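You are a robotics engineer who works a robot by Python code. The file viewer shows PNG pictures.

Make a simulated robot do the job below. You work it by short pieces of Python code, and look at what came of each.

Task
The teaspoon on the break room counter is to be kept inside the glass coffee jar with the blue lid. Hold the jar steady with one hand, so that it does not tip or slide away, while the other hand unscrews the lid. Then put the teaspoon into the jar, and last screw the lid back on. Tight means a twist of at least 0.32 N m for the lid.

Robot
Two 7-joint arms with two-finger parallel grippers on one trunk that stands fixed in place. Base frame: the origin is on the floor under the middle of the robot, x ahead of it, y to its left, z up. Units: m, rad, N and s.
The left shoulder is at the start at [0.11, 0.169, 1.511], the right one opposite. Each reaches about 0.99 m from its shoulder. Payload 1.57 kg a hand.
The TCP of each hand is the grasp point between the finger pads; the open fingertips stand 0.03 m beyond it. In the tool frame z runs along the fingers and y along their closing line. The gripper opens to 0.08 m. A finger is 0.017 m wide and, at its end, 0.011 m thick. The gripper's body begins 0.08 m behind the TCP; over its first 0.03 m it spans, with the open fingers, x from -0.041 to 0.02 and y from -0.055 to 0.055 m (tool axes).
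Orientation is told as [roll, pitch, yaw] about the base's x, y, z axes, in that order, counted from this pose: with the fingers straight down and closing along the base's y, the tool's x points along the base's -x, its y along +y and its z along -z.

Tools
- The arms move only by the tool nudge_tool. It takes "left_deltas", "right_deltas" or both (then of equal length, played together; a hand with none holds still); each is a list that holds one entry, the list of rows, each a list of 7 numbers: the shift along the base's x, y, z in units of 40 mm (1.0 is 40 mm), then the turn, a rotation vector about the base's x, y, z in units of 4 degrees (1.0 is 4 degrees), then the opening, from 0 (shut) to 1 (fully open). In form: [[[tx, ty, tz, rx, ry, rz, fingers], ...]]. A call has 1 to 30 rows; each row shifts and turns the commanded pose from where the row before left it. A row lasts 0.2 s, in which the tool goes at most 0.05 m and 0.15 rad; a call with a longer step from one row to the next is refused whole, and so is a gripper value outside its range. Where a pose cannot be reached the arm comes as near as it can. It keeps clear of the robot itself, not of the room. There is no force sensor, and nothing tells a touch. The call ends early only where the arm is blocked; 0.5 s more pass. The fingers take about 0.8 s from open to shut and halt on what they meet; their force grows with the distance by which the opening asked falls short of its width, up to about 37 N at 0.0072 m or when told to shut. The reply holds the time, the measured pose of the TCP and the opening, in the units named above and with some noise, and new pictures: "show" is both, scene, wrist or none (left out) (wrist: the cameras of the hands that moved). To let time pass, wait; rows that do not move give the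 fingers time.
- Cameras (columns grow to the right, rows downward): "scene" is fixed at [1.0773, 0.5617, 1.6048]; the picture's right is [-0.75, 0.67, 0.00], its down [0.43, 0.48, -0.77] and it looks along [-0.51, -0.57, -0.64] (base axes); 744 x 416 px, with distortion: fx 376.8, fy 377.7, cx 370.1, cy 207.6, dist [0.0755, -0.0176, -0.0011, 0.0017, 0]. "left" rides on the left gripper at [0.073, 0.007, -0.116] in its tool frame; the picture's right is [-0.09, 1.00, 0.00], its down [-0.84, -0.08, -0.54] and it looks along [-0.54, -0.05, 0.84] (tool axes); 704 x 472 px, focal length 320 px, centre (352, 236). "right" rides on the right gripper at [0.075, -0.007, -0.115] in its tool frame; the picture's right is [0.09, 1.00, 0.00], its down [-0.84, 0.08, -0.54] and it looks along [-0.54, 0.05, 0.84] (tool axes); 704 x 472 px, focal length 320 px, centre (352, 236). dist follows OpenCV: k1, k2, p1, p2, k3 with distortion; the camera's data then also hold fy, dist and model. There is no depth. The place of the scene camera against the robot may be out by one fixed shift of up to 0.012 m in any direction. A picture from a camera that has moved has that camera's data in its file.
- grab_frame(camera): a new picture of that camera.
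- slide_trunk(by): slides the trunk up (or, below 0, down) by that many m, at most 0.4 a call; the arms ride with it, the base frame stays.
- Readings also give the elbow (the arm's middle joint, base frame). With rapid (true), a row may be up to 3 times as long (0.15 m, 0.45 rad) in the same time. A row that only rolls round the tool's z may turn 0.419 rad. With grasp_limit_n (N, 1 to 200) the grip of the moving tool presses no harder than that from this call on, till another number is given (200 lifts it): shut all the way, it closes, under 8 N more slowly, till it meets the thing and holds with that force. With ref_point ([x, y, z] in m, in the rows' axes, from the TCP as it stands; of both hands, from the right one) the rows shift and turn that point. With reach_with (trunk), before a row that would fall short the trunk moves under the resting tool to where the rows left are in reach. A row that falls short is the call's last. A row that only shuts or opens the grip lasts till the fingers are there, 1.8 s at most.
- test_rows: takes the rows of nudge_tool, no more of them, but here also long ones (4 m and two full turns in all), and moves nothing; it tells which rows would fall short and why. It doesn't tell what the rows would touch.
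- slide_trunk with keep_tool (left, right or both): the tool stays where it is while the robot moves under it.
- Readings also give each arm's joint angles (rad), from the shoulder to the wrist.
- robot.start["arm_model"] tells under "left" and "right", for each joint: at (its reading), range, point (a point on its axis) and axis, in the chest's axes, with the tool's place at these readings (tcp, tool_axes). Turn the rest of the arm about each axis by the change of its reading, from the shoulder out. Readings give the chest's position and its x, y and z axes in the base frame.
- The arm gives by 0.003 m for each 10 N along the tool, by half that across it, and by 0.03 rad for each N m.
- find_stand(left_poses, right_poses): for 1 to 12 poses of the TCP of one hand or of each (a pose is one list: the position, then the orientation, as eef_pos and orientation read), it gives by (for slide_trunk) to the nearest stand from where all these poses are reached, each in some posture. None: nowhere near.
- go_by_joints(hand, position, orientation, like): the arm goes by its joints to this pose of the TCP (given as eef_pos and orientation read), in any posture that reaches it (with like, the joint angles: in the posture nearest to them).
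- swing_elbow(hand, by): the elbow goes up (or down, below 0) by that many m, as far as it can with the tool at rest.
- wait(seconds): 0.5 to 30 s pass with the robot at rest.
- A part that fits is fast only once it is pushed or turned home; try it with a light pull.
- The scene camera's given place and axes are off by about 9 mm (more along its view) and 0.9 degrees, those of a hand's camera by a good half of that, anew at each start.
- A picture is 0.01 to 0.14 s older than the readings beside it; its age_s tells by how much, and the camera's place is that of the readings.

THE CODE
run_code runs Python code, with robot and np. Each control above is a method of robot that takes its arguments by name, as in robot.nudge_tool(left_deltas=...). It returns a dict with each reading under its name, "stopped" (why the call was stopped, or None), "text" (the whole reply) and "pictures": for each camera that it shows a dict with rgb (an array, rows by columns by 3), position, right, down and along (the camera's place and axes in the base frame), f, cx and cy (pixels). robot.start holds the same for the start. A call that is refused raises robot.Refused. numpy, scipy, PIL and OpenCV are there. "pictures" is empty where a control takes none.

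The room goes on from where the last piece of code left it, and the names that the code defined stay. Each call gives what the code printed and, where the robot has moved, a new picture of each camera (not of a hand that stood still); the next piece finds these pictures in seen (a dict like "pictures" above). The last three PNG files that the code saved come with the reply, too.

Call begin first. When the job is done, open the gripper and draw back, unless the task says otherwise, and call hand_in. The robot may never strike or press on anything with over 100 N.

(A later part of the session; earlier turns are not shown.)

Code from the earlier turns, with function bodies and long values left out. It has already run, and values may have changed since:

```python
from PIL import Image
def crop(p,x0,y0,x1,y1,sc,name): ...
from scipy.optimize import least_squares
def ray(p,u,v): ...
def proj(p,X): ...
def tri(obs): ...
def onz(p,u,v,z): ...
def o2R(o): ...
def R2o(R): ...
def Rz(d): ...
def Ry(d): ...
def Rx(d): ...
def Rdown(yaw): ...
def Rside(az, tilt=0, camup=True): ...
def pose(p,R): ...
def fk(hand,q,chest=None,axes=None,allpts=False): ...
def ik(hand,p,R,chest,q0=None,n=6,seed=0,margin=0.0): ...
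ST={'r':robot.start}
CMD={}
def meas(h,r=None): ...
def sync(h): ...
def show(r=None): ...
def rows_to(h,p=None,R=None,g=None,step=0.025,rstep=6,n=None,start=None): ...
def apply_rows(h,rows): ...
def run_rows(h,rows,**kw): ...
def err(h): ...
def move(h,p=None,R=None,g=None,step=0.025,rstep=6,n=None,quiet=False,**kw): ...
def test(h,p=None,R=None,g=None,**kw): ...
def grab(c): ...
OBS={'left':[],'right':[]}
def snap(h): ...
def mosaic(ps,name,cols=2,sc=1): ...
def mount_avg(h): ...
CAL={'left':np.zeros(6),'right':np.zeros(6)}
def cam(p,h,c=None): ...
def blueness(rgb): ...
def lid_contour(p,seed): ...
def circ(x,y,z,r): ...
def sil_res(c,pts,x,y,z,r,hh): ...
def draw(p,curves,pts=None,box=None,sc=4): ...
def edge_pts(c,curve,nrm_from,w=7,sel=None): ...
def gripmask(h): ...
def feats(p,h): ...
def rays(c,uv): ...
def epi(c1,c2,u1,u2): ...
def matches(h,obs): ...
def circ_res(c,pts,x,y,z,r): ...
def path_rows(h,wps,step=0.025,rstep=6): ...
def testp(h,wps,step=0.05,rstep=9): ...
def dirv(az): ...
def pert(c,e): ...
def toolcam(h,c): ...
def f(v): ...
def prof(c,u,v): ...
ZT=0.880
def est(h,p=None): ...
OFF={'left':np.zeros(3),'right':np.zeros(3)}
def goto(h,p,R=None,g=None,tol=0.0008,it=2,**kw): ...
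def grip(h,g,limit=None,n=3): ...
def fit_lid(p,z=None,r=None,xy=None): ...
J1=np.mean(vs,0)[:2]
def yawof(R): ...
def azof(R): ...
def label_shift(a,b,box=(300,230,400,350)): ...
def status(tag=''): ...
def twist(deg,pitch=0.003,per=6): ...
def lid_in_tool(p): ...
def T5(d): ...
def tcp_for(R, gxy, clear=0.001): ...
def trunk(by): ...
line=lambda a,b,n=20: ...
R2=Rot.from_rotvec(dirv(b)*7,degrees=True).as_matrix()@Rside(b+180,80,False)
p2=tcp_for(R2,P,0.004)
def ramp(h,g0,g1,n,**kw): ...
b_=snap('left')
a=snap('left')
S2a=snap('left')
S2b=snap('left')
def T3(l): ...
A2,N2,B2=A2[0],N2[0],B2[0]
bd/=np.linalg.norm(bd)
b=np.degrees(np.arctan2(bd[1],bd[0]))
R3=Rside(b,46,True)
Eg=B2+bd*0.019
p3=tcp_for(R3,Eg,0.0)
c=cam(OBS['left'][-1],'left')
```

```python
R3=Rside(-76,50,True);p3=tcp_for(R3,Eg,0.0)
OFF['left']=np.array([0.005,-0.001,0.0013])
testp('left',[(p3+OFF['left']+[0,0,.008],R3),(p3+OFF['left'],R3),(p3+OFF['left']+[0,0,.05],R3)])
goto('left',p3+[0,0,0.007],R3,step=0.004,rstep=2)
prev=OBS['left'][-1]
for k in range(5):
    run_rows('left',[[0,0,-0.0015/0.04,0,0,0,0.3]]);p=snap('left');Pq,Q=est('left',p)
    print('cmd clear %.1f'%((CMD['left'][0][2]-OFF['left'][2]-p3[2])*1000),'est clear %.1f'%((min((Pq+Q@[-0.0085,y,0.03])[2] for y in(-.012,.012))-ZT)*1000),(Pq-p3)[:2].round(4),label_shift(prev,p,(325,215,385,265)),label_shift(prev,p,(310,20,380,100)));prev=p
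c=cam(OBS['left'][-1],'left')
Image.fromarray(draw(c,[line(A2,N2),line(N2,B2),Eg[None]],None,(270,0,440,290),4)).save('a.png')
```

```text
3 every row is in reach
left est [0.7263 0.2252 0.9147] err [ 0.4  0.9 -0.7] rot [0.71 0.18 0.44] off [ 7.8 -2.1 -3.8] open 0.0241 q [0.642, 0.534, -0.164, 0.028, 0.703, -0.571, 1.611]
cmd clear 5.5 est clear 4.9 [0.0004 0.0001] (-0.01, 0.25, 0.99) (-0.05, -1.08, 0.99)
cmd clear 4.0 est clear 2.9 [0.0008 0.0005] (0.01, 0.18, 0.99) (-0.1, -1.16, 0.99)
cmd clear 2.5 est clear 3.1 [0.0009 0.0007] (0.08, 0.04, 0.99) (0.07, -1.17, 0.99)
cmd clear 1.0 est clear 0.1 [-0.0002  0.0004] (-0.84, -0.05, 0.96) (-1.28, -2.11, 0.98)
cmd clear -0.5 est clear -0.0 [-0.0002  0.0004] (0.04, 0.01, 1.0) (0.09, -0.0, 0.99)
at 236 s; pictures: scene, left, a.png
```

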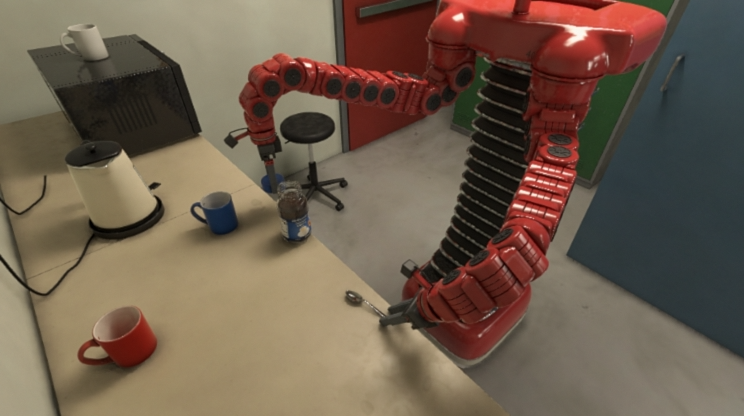

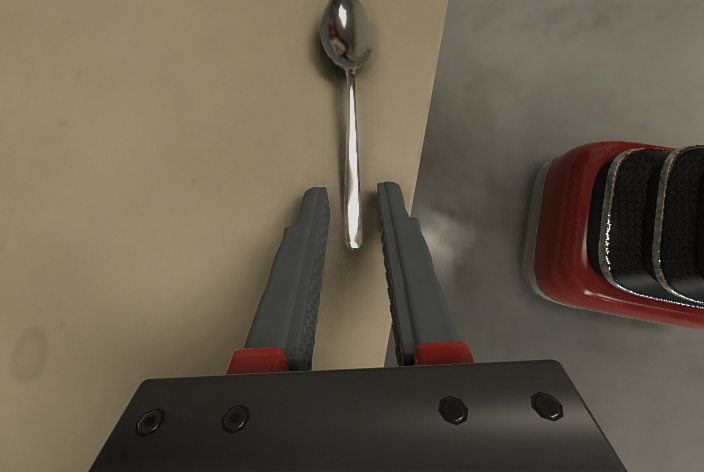

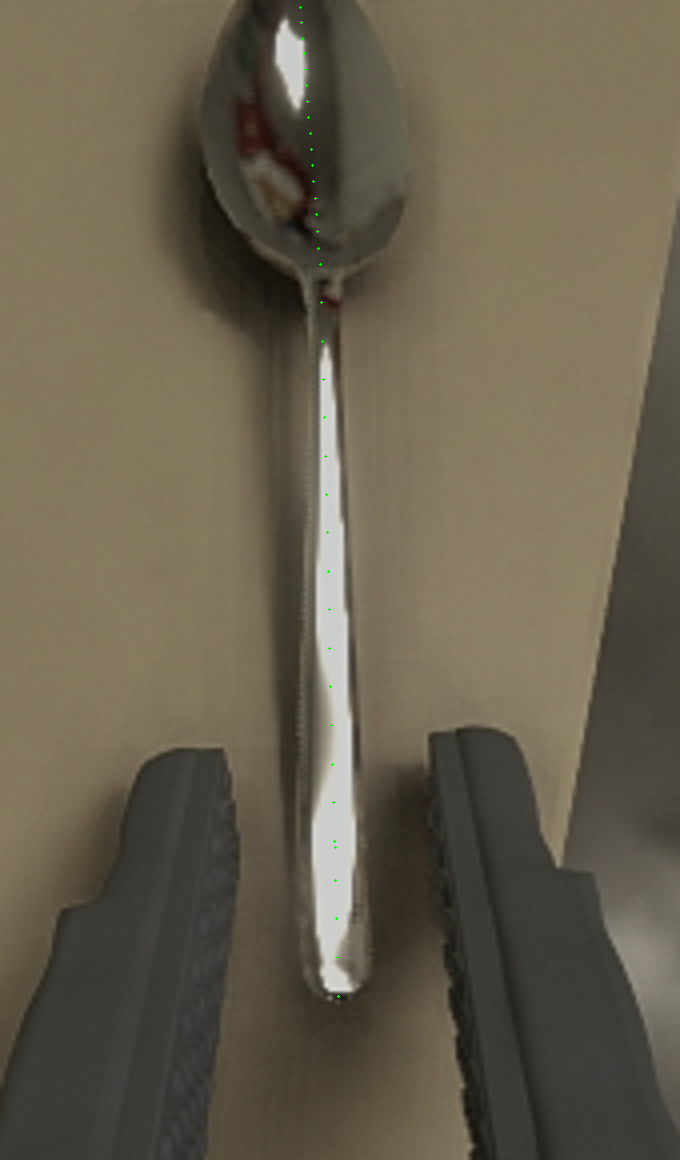

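```python
run_rows('left',[[0,0,0.001/0.04,0,0,0,0.3]])
ramp('left',0.3,0,7,grasp_limit_n=22)
g0=snap('left')
move('left',CMD['left'][0]+[0,0,0.015],step=0.004);g1=snap('left')
print(label_shift(g0,g1,(315,20,380,100)))
mosaic([draw(x,[],None,(270,0,440,290),4) for x in(g0,g1)],'a.png')
```

```text
left opening 0.008
left at [0.7274 0.2254 0.9212] err mm [-6.4  3.2  1.1] deg [0.64 0.3  0.4 ] open 0.0016 q [0.635, 0.545, -0.161, 0.019, 0.712, -0.571, 1.609]
(-0.69, 11.17, 0.62)
at 242 s; pictures: scene, left, a.png
```

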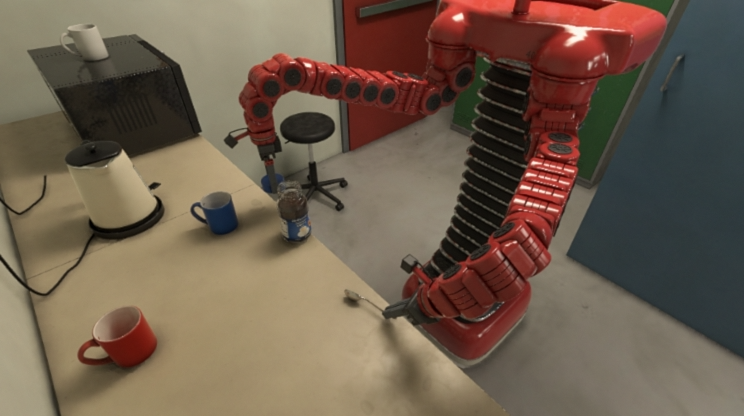

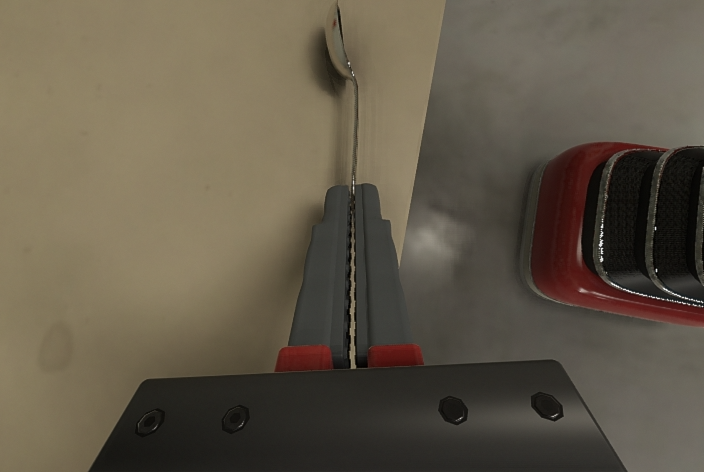

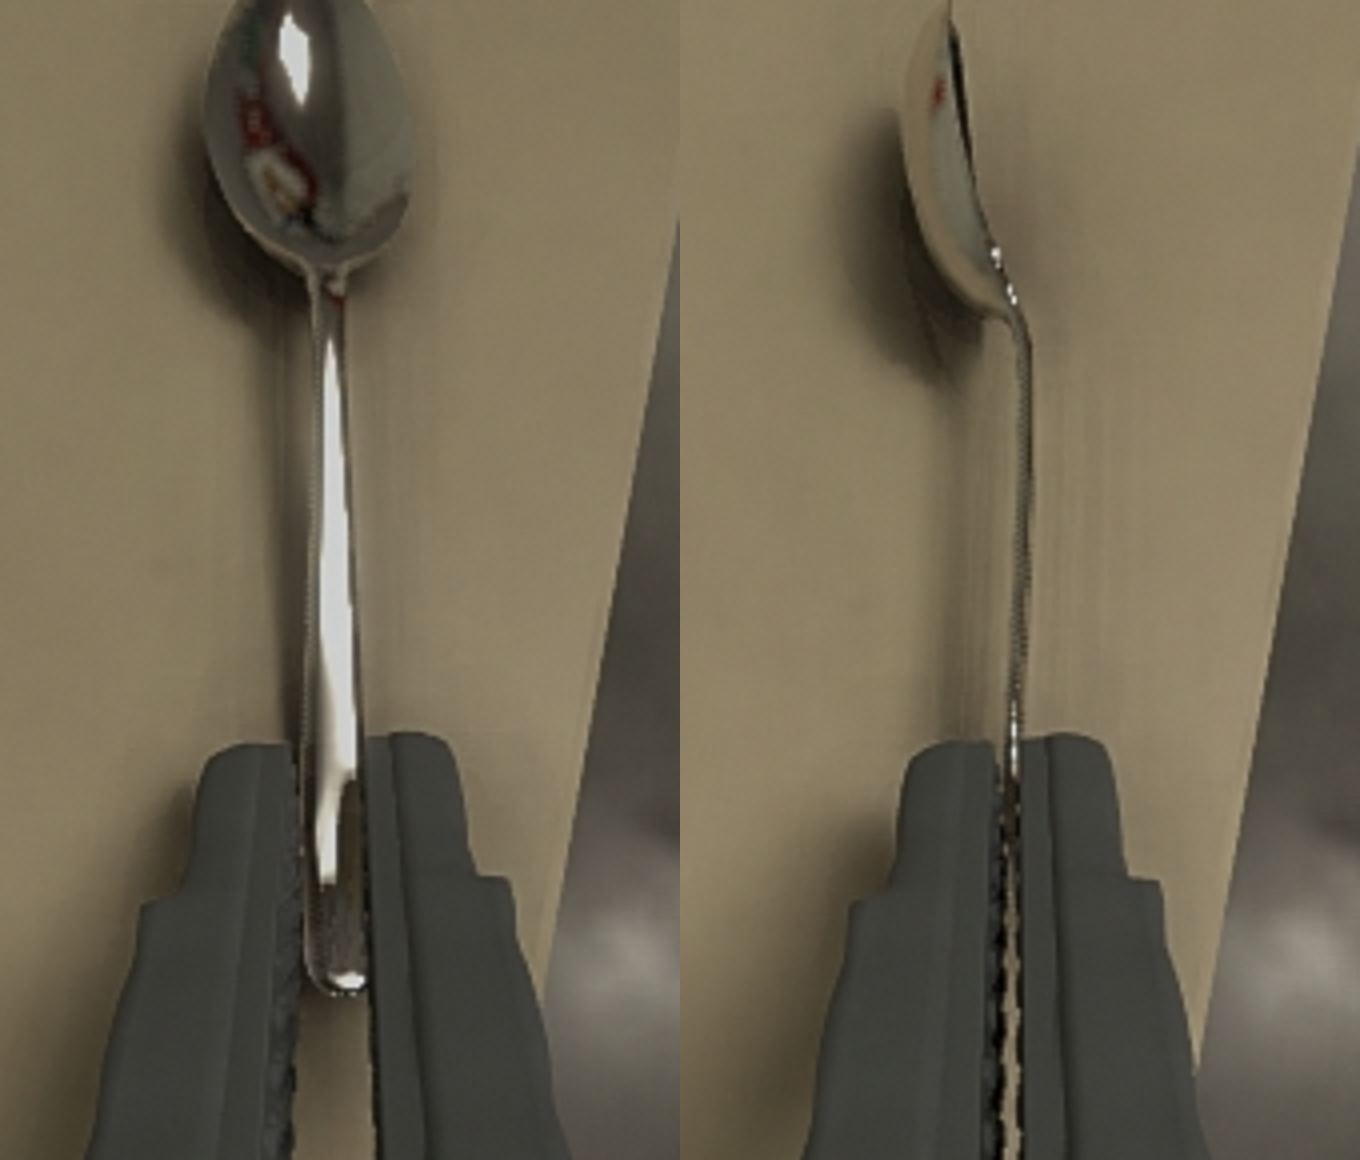

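```python
grip('left',0,200,n=2);g1=snap('left')
move('left',CMD['left'][0]+[0,0,0.015],step=0.004);g2=snap('left');sc2=grab('scene')
robot.wait(seconds=3);g3=snap('left')
print(label_shift(g1,g2,(320,20,370,100)),label_shift(g2,g3,(320,20,370,100)))
mosaic([draw(x,[],None,(290,0,420,290),4) for x in(g1,g2,g3)],'a.png',3)
crop(sc2,330,260,450,340,9,'b.png')
```

```text
left opening 0.0018 [0.7275 0.2249 0.9239] [  0.29  39.3  104.51]
left at [0.7274 0.2246 0.9386] err mm [-6.4  2.4  3.5] deg [0.82 0.53 0.08] open 0.0015 q [0.634, 0.56, -0.161, 0.01, 0.726, -0.574, 1.616]
(1.02, 2.77, 0.73) (2.06, 6.0, 0.91)
at 248 s; pictures: scene, left, a.png, b.png
```

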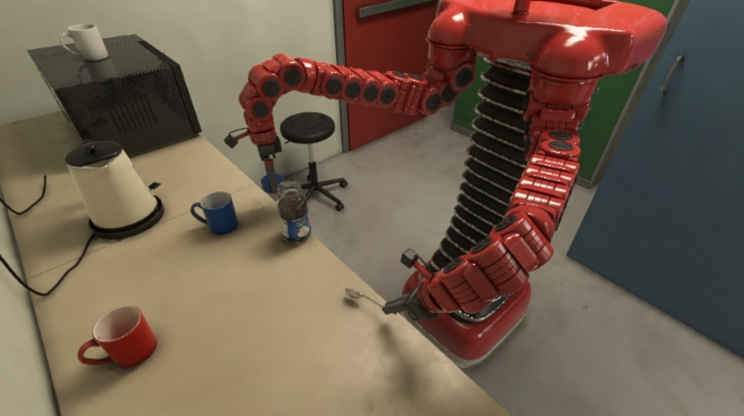

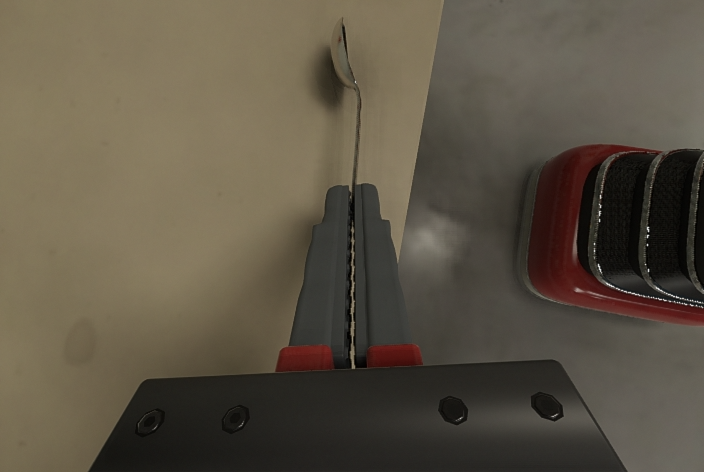

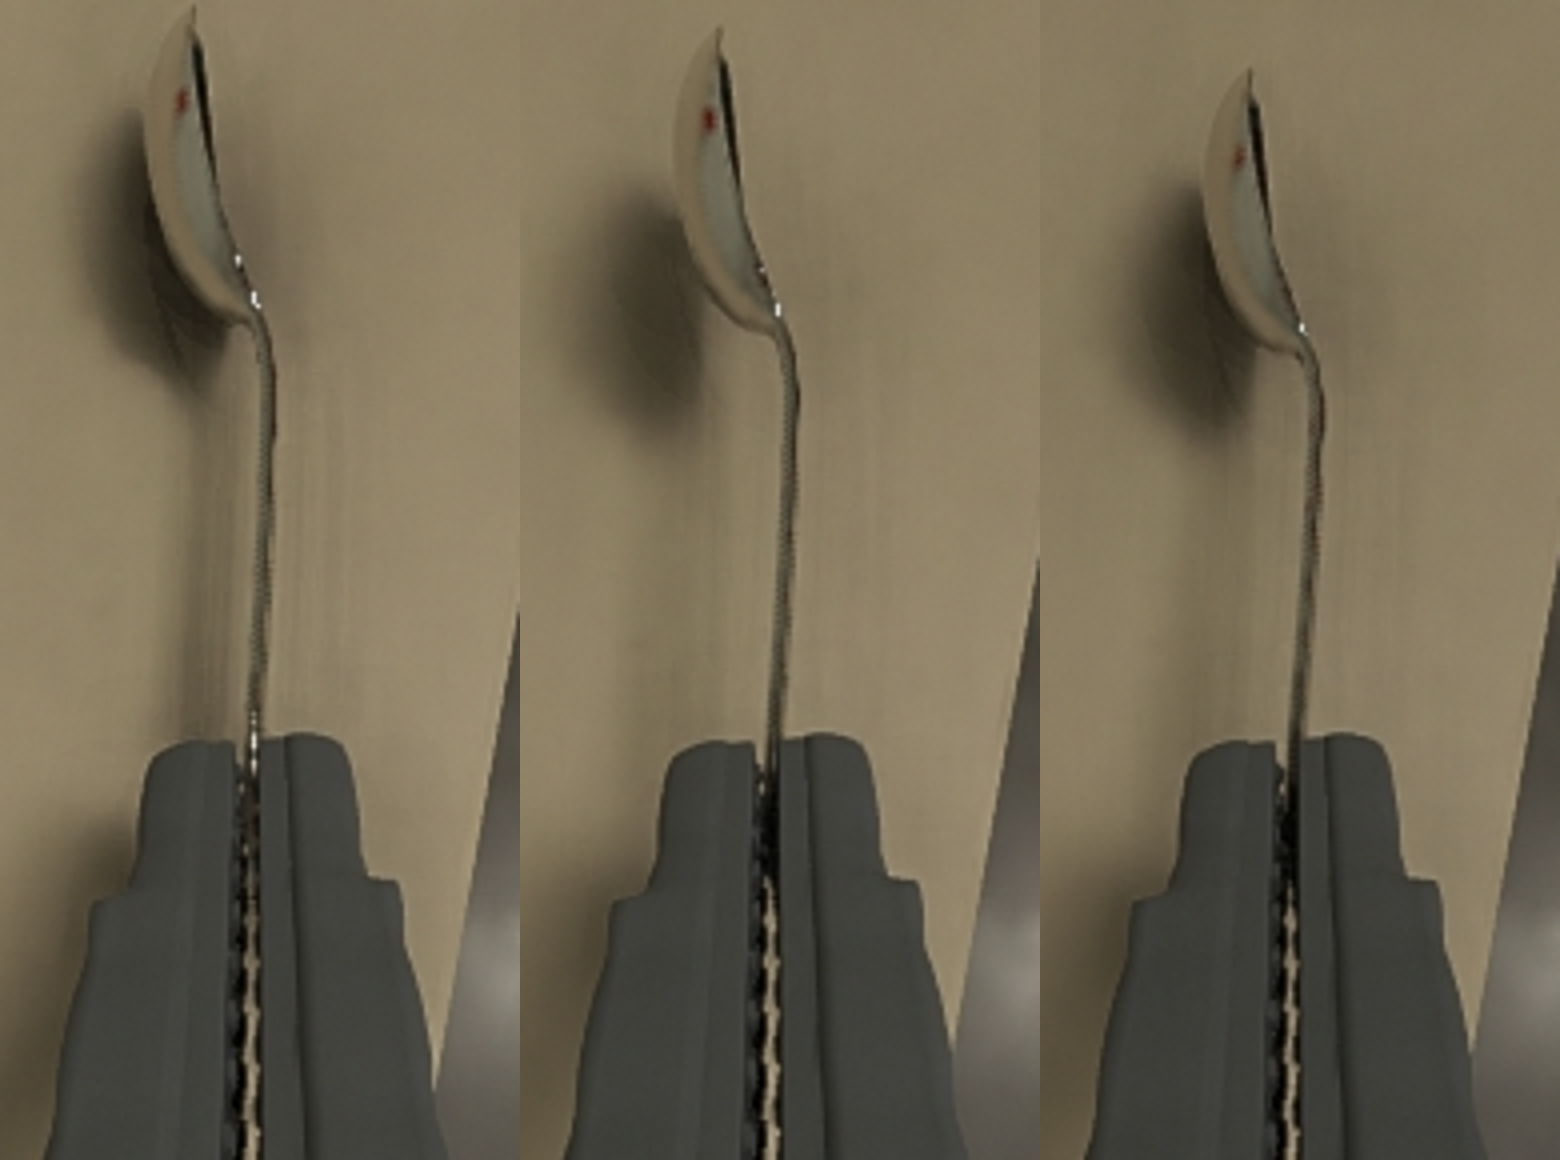

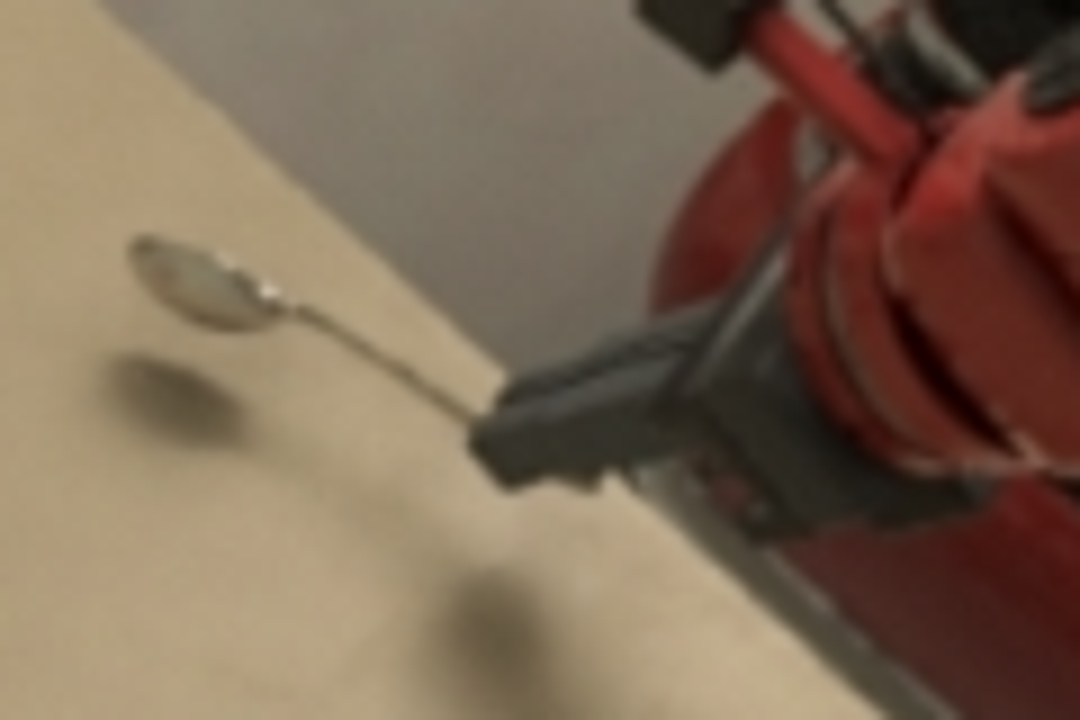

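```python
tc=toolcam('left',CAL['left'])
# spoon in the tool frame at the grip, before lifting
Pq,Q=est('left',g0);Tl=lambda X:Q.T@(X-Pq)
print('end',Tl(B2),'neck',Tl(N2),'tip',Tl(A2))
def sp_pose(vt,vn,piv=np.array([-0.0045,0,0.0265])):
    def f(v):
        d=np.array([np.sin(v[0]),0,np.cos(v[0])])
        return [proj(tc,piv+d*(v[1]+0.1195))[0,1]-vt,proj(tc,piv+d*(v[1]+0.0745))[0,1]-vn]
    r=least_squares(f,[0.8,0]);return np.degrees(r.x[0]).round(1),(r.x[1]*1000).round(1)
for nm,vt,vn in(('g1',5/4,305/4),('g2',26/4,316/4),('g3',68/4,338/4)): print(nm,sp_pose(vt,vn))
p=grab('left');print(label_shift(g3,p,(320,20,370,100)))
scn=grab('scene');crop(scn,330,260,450,340,9,'b.png')
```

```text
end [-0.0204  0.0002  0.0157] neck [0.0568 0.0039 0.0673] tip [0.0901 0.0033 0.0983]
g1 (np.float64(49.4), np.float64(-0.9))
g2 (np.float64(47.9), np.float64(-1.2))
g3 (np.float64(44.8), np.float64(-1.6))
(0.0, -0.0, 1.0)
at 248 s; pictures: b.png
```

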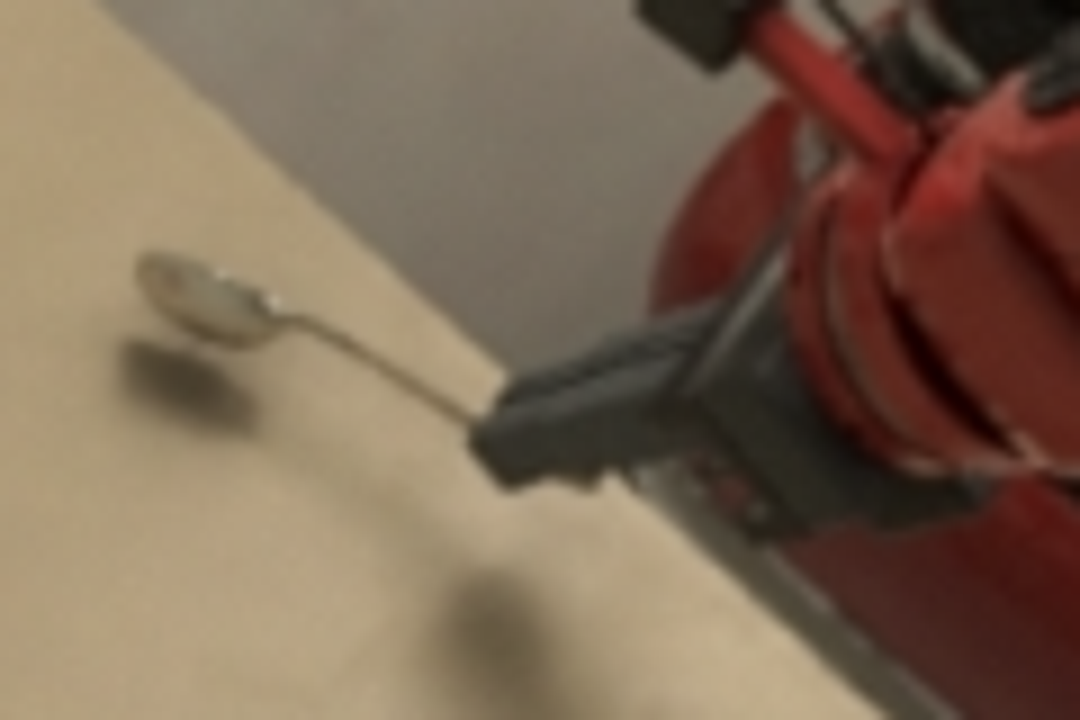

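```python
def roll(R,d): return R@Rz(d)
Ra=Rside(-40,50,True)
wps=[(CMD['left'][0]+[0.005,-0.005,0.03],Rside(-70,50,True)),([0.79,0.15,1.0],Ra),([0.79,0.14,1.035],roll(Ra,90)),([0.79,0.13,1.055],roll(Ra,179.9))]
rows=path_rows('left',wps,0.02,11);print(len(rows))
print(robot.test_rows(left_deltas=[rows[:30]])['text'])
for az in(-20,-30,-40):
  for t in(45,50,55,60):
    R=Rside(az,t,False);print(az,t,robot.find_stand(left_poses=[pose(np.r_[J1,z]-R@[-0.0045,0,0.0265],R) for z in(1.04,1.11,1.18)])['text'],end=' | ')
  print()
```

```text
25
every row is in reach
-20 45 by: 0.0 | -20 50 by: 0.0 | -20 55 by: 0.0 | -20 60 by: 0.1 | 
-30 45 by: 0.0 | -30 50 by: 0.0 | -30 55 by: 0.0 | -30 60 by: 0.1 | 
-40 45 by: 0.0 | -40 50 by: 0.0 | -40 55 by: 0.0 | -40 60 by: 0.1 |
at 248 s; pictures: scene
```

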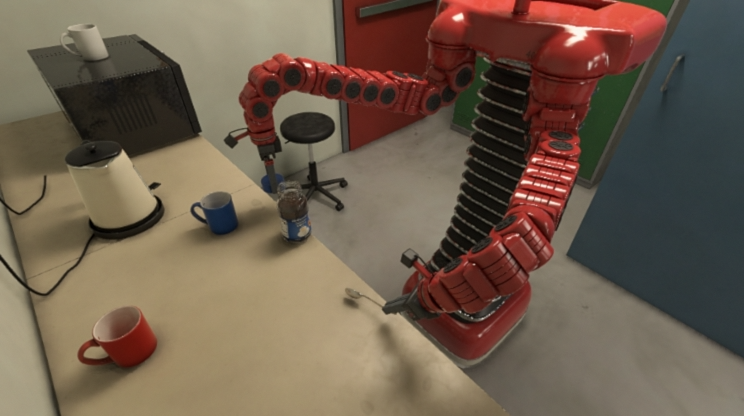

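```python
rows=path_rows('left',wps,0.018,9);print(len(rows))
r=run_rows('left',rows);print(err('left'),r['left_opening'],r['left_joint angles'])
h0=snap('left')
Image.fromarray(draw(h0,[],None,(290,0,420,290),4)).save('a.png')
crop(grab('scene'),270,170,450,340,5,'b.png')
```

```text
28
Traceback (most recent call last):
  File "code51", line 3, in <module>
    r=run_rows('left',rows);print(err('left'),r['left_opening'],r['left_joint angles'])
  File "code6", line 28, in run_rows
    r=robot.nudge_tool(**{h+'_deltas':[ch]},**kw);ST['r']=r
Refused: row 9 steps farther than a row can; nothing moved
at 248 s; pictures: scene
```

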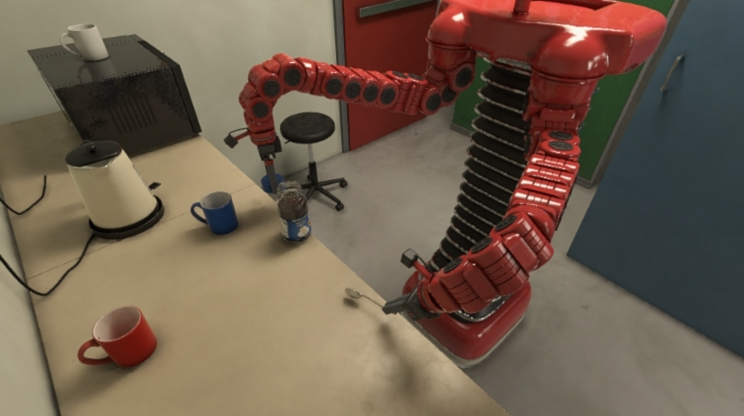

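```python
rows=path_rows('left',wps,0.018,8.3);print(len(rows))
r=run_rows('left',rows);print(err('left'),r['left_opening'],r['left_joint angles'])
h0=snap('left')
Image.fromarray(draw(h0,[],None,(290,0,420,290),4)).save('a.png')
crop(grab('scene'),270,170,450,340,5,'b.png')
```

```text
30
(array([-7. ,  2.9,  4.6]), array([-1.0315, -0.2525,  0.0245])) 0.0014 [0.799, 0.541, -0.433, 0.152, 0.435, -0.531, -0.464]
at 256 s; pictures: scene, left, a.png, b.png
```

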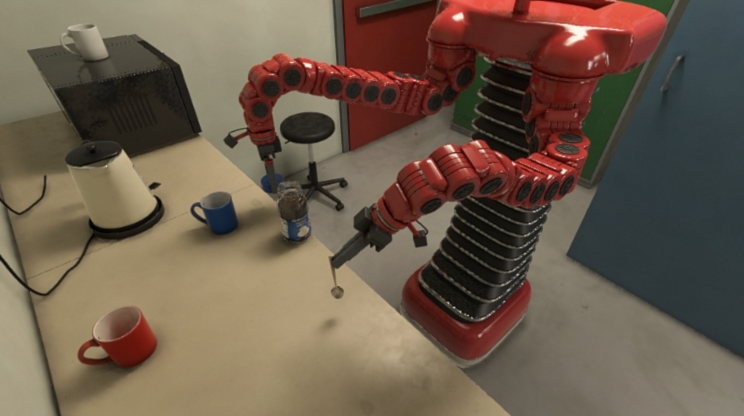

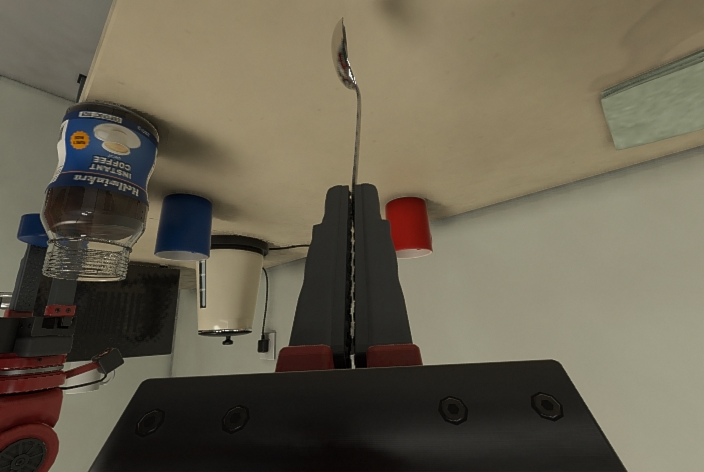

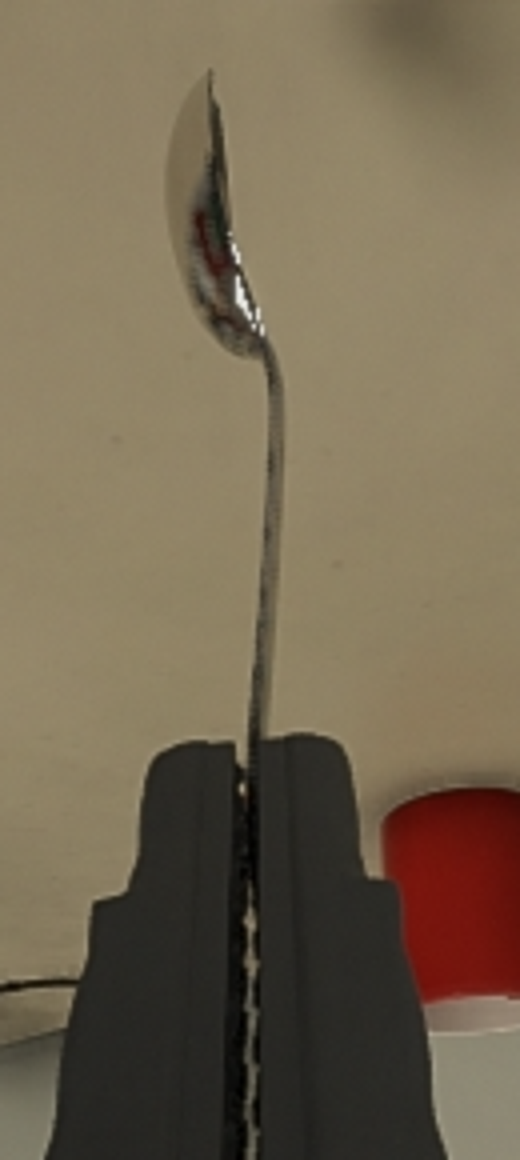

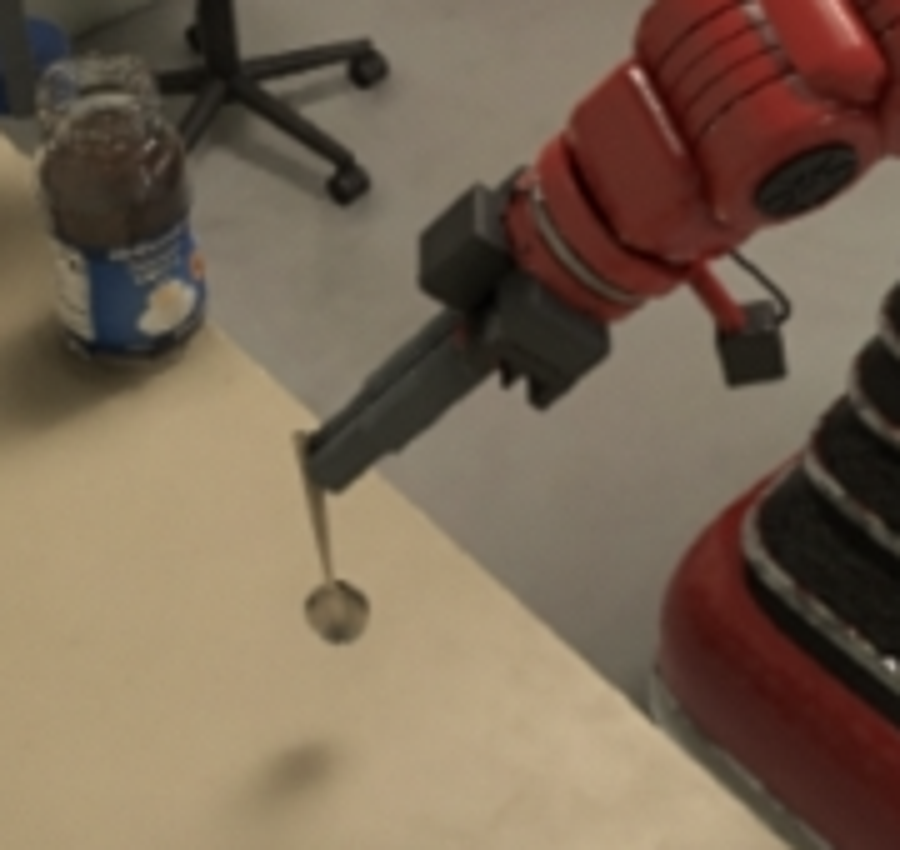

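```python
trunk(0.13)
PIV=np.array([-0.0045,0,0.0265])
Ri=Rside(-35,46,False)
OFF['left']=CMD['left'][0]-est('left')[0];print(OFF['left'])
def tcp_piv(xy,z,R=None): return np.r_[xy,z]-(Ri if R is None else R)@PIV
o=OFF['left']
testp('left',[(tcp_piv([0.79,0.05],1.185)+o,Ri),(tcp_piv(J1,1.185)+o,Ri),(tcp_piv(J1,1.11)+o,Ri),(tcp_piv(J1,1.035)+o,Ri)],step=0.03)
```

```text
left [0.784  0.1344 1.1872] ori [ -0.97 -40.79 -39.13] open 0.0014 q [0.82, 0.552, -0.442, 0.141, 0.457, -0.522, -0.463]
right [ 0.7118 -0.2921  1.1222] ori [ -0.11  -0.11 159.91] open 0.0644 q [0.237, 0.634, -0.021, 0.014, 0.017, -0.649, -2.985]
t 257.8 chest [0.0045, -0.0, 1.3066] stopped None
chest moved 0.12539999999999996 [array([-6. ,  4.4,  2.2]), array([ 6.8, -2.1, -2.8])]
[ 0.0073 -0.0033 -0.0026]
17 every row is in reach
at 258 s; pictures: scene, right, left
```

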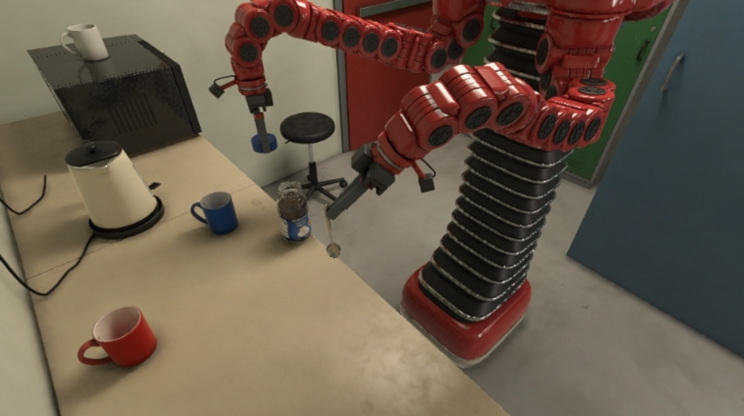

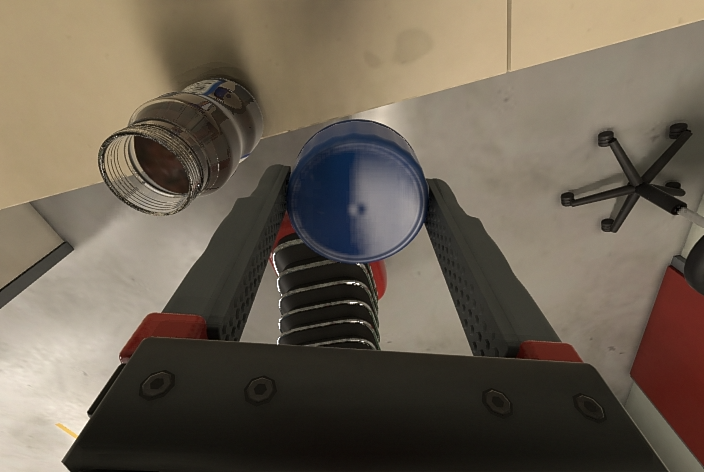

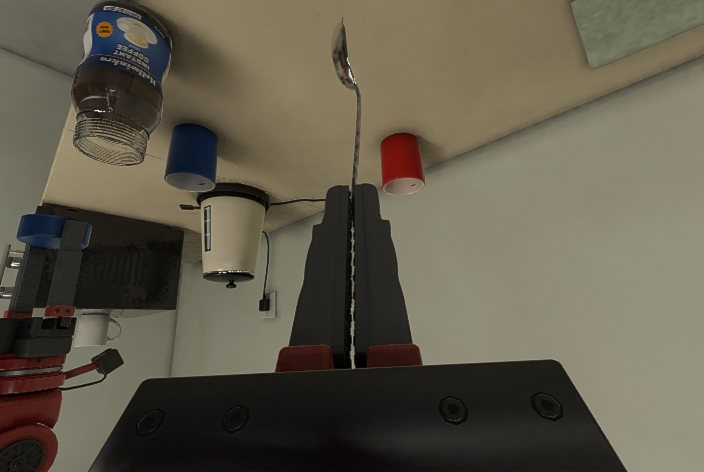

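```python
move('left',tcp_piv([0.79,0.05],1.185)+OFF['left'],Ri,step=0.02)
goto('left',tcp_piv(J1,1.185),Ri,step=0.015,it=1)
l=OBS['left'][-1];rr_=snap('right')
def spoon_model(p,al=44.8):
    Pq,Q=est('left',p);d=np.array([np.sin(np.radians(al)),0,np.cos(np.radians(al))])
    return np.array([Pq+Q@(PIV+d*s_) for s_ in np.linspace(-0.021,0.118,20)])
sm=spoon_model(l);print(sm[0],sm[-1])
rim=[circ(*J1,1.042,0.0285)]
mosaic([draw(cam(l,'left'),rim+[sm],None,(270,0,440,220),4),draw(cam(rr_,'right'),rim+[sm],None,(0,80,250,350),3.2)],'a.png')
```

```text
left at [0.7716 0.0616 1.2018] err mm [-8.   2.4  3.5] deg [-0.83 -0.33 -0.03] open 0.0014 q [0.77, 0.487, -0.546, 0.216, 0.138, -0.545, -0.265]
left est [ 0.7124 -0.142   1.2005] err [-0.1  1.1 -0.4] rot [-0.94 -0.39 -0.06] off [ 7.3 -2.3 -3.1] open 0.0014 q [0.18, 0.426, -0.517, 0.3, -0.335, -0.595, -0.096]
[ 0.7303 -0.1545  1.2059] [ 0.7296 -0.1557  1.0669]
at 266 s; pictures: scene, left, a.png
```

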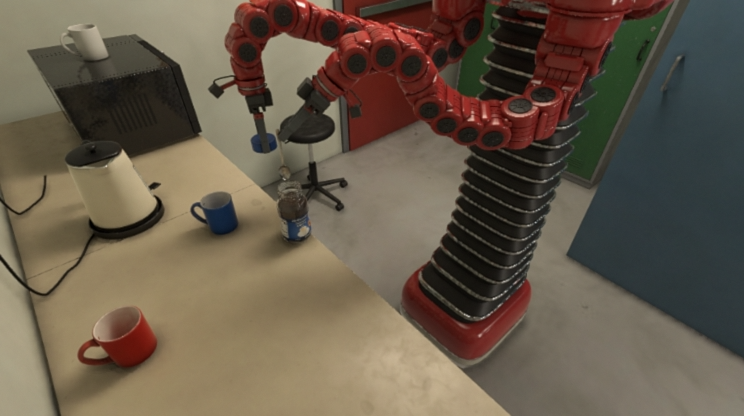

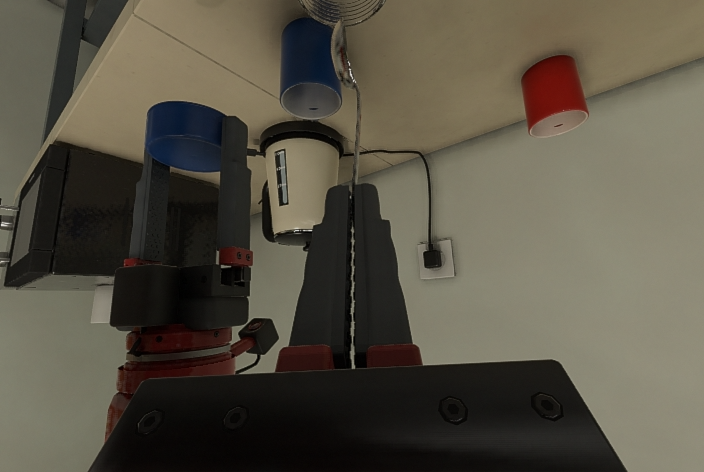

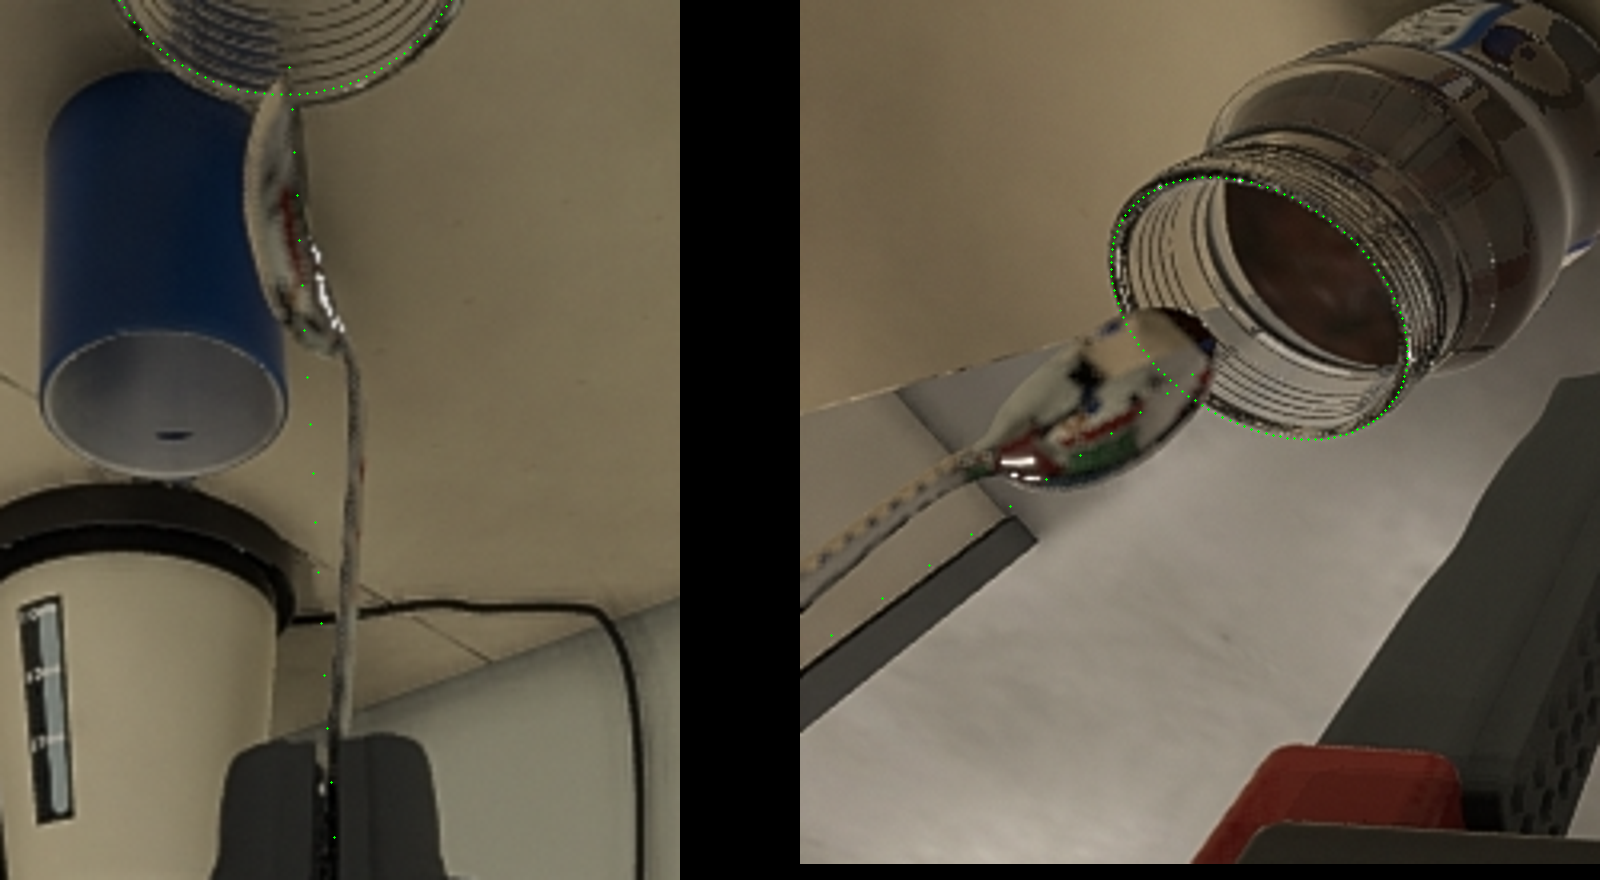

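```python
def views(name='a.png'):
    l=snap('left');r_=snap('right');sm=spoon_model(l);print('end',sm[0],'tip',sm[-1],'open',ST['r']['left_opening'])
    mosaic([draw(cam(l,'left'),rim,None,(250,0,460,240),3.5),draw(cam(r_,'right'),rim,None,(0,60,280,330),3.1)],name);return l,r_
goto('left',tcp_piv(J1-0.002*dirv(-35)[:2],1.128),step=0.008,it=0)
v1=views()
```

```text
left est [ 0.71   -0.1412  1.1443] err [-0.8  0.7  0.3] rot [-0.86 -0.45 -0.03] off [ 7.3 -2.3 -3.1] open 0.0014 q [0.117, 0.354, -0.52, 0.33, -0.475, -0.572, -0.223]
end [ 0.728  -0.1537  1.1497] tip [ 0.7275 -0.1547  1.0107] open 0.0014
at 269 s; pictures: scene, left, a.png
```

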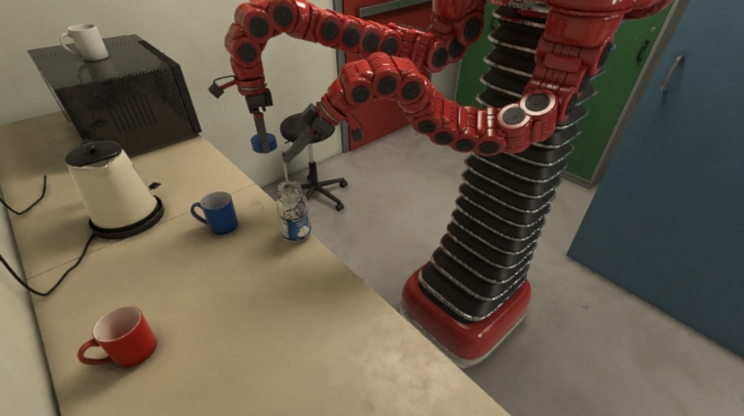

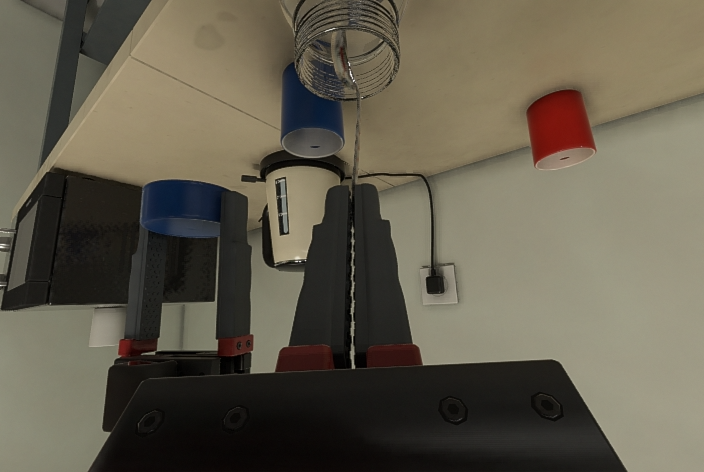

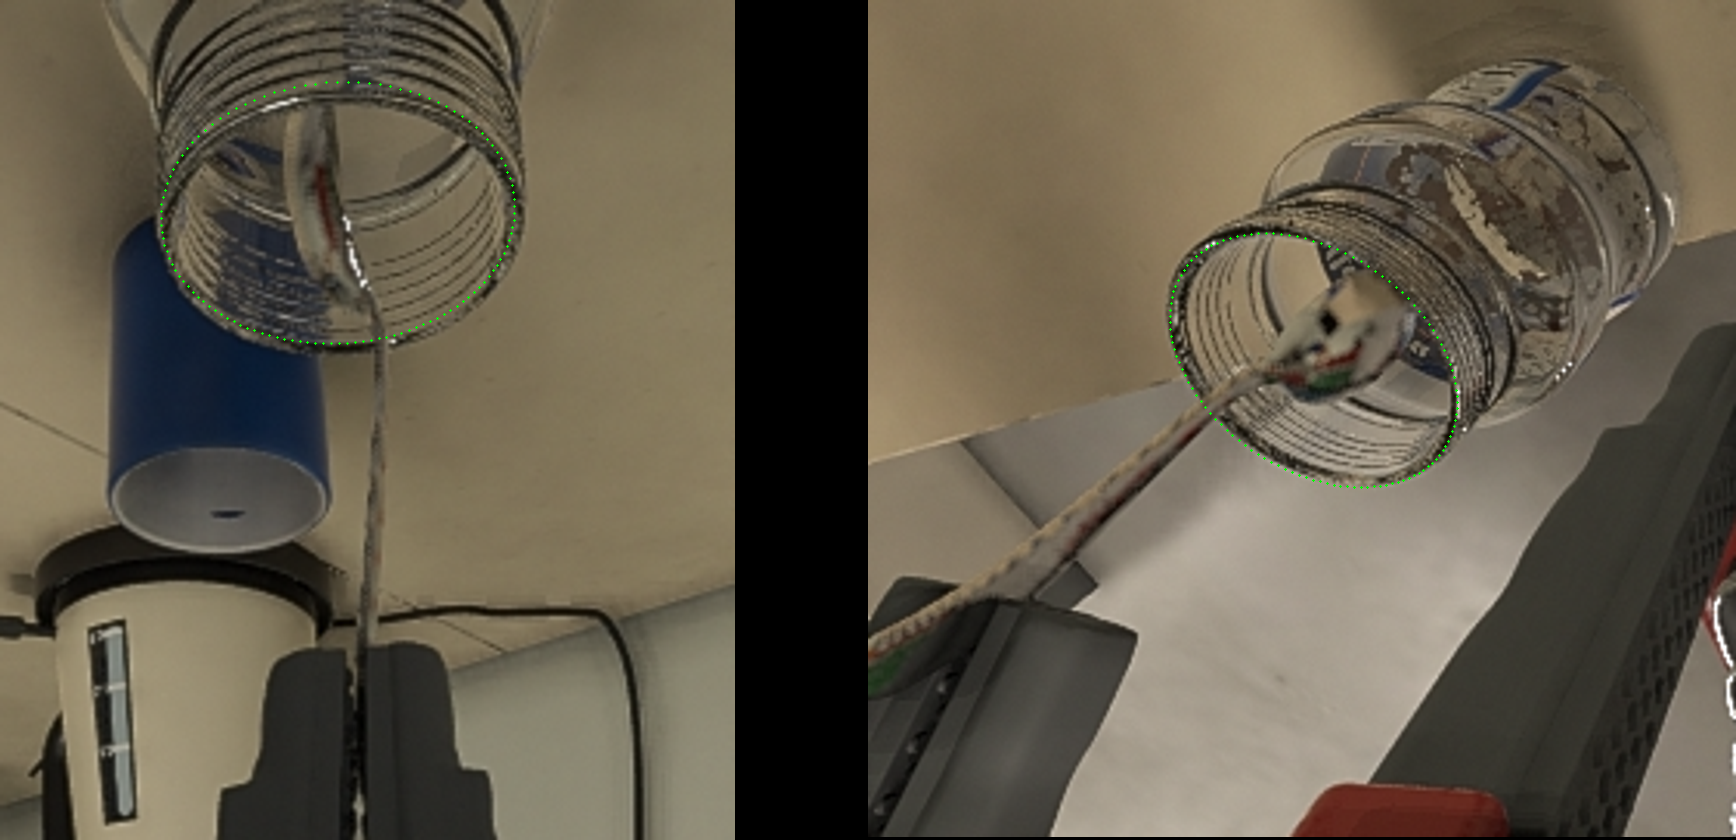

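```python
goto('left',tcp_piv(J1+0.002*dirv(-35)[:2],1.09),step=0.007,it=0)
goto('left',tcp_piv(J1+0.006*dirv(-35)[:2],1.058),step=0.007,it=1)
v2=views()
crop(grab('scene'),230,130,370,290,6,'b.png')
```

```text
left est [ 0.7132 -0.144   1.1063] err [-0.9  0.2  0.4] rot [-0.88 -0.47 -0.04] off [ 7.3 -2.3 -3.1] open 0.0014 q [0.103, 0.325, -0.513, 0.326, -0.494, -0.543, -0.26]
left est [ 0.7174 -0.1456  1.0739] err [ 0.   0.9 -0.1] rot [-0.87 -0.42 -0.1 ] off [ 7.3 -3.2 -3.1] open 0.0014 q [0.101, 0.305, -0.503, 0.316, -0.487, -0.513, -0.272]
end [ 0.7343 -0.1593  1.0797] tip [ 0.7338 -0.1603  0.9407] open 0.0014
at 277 s; pictures: scene, left, a.png, b.png
```

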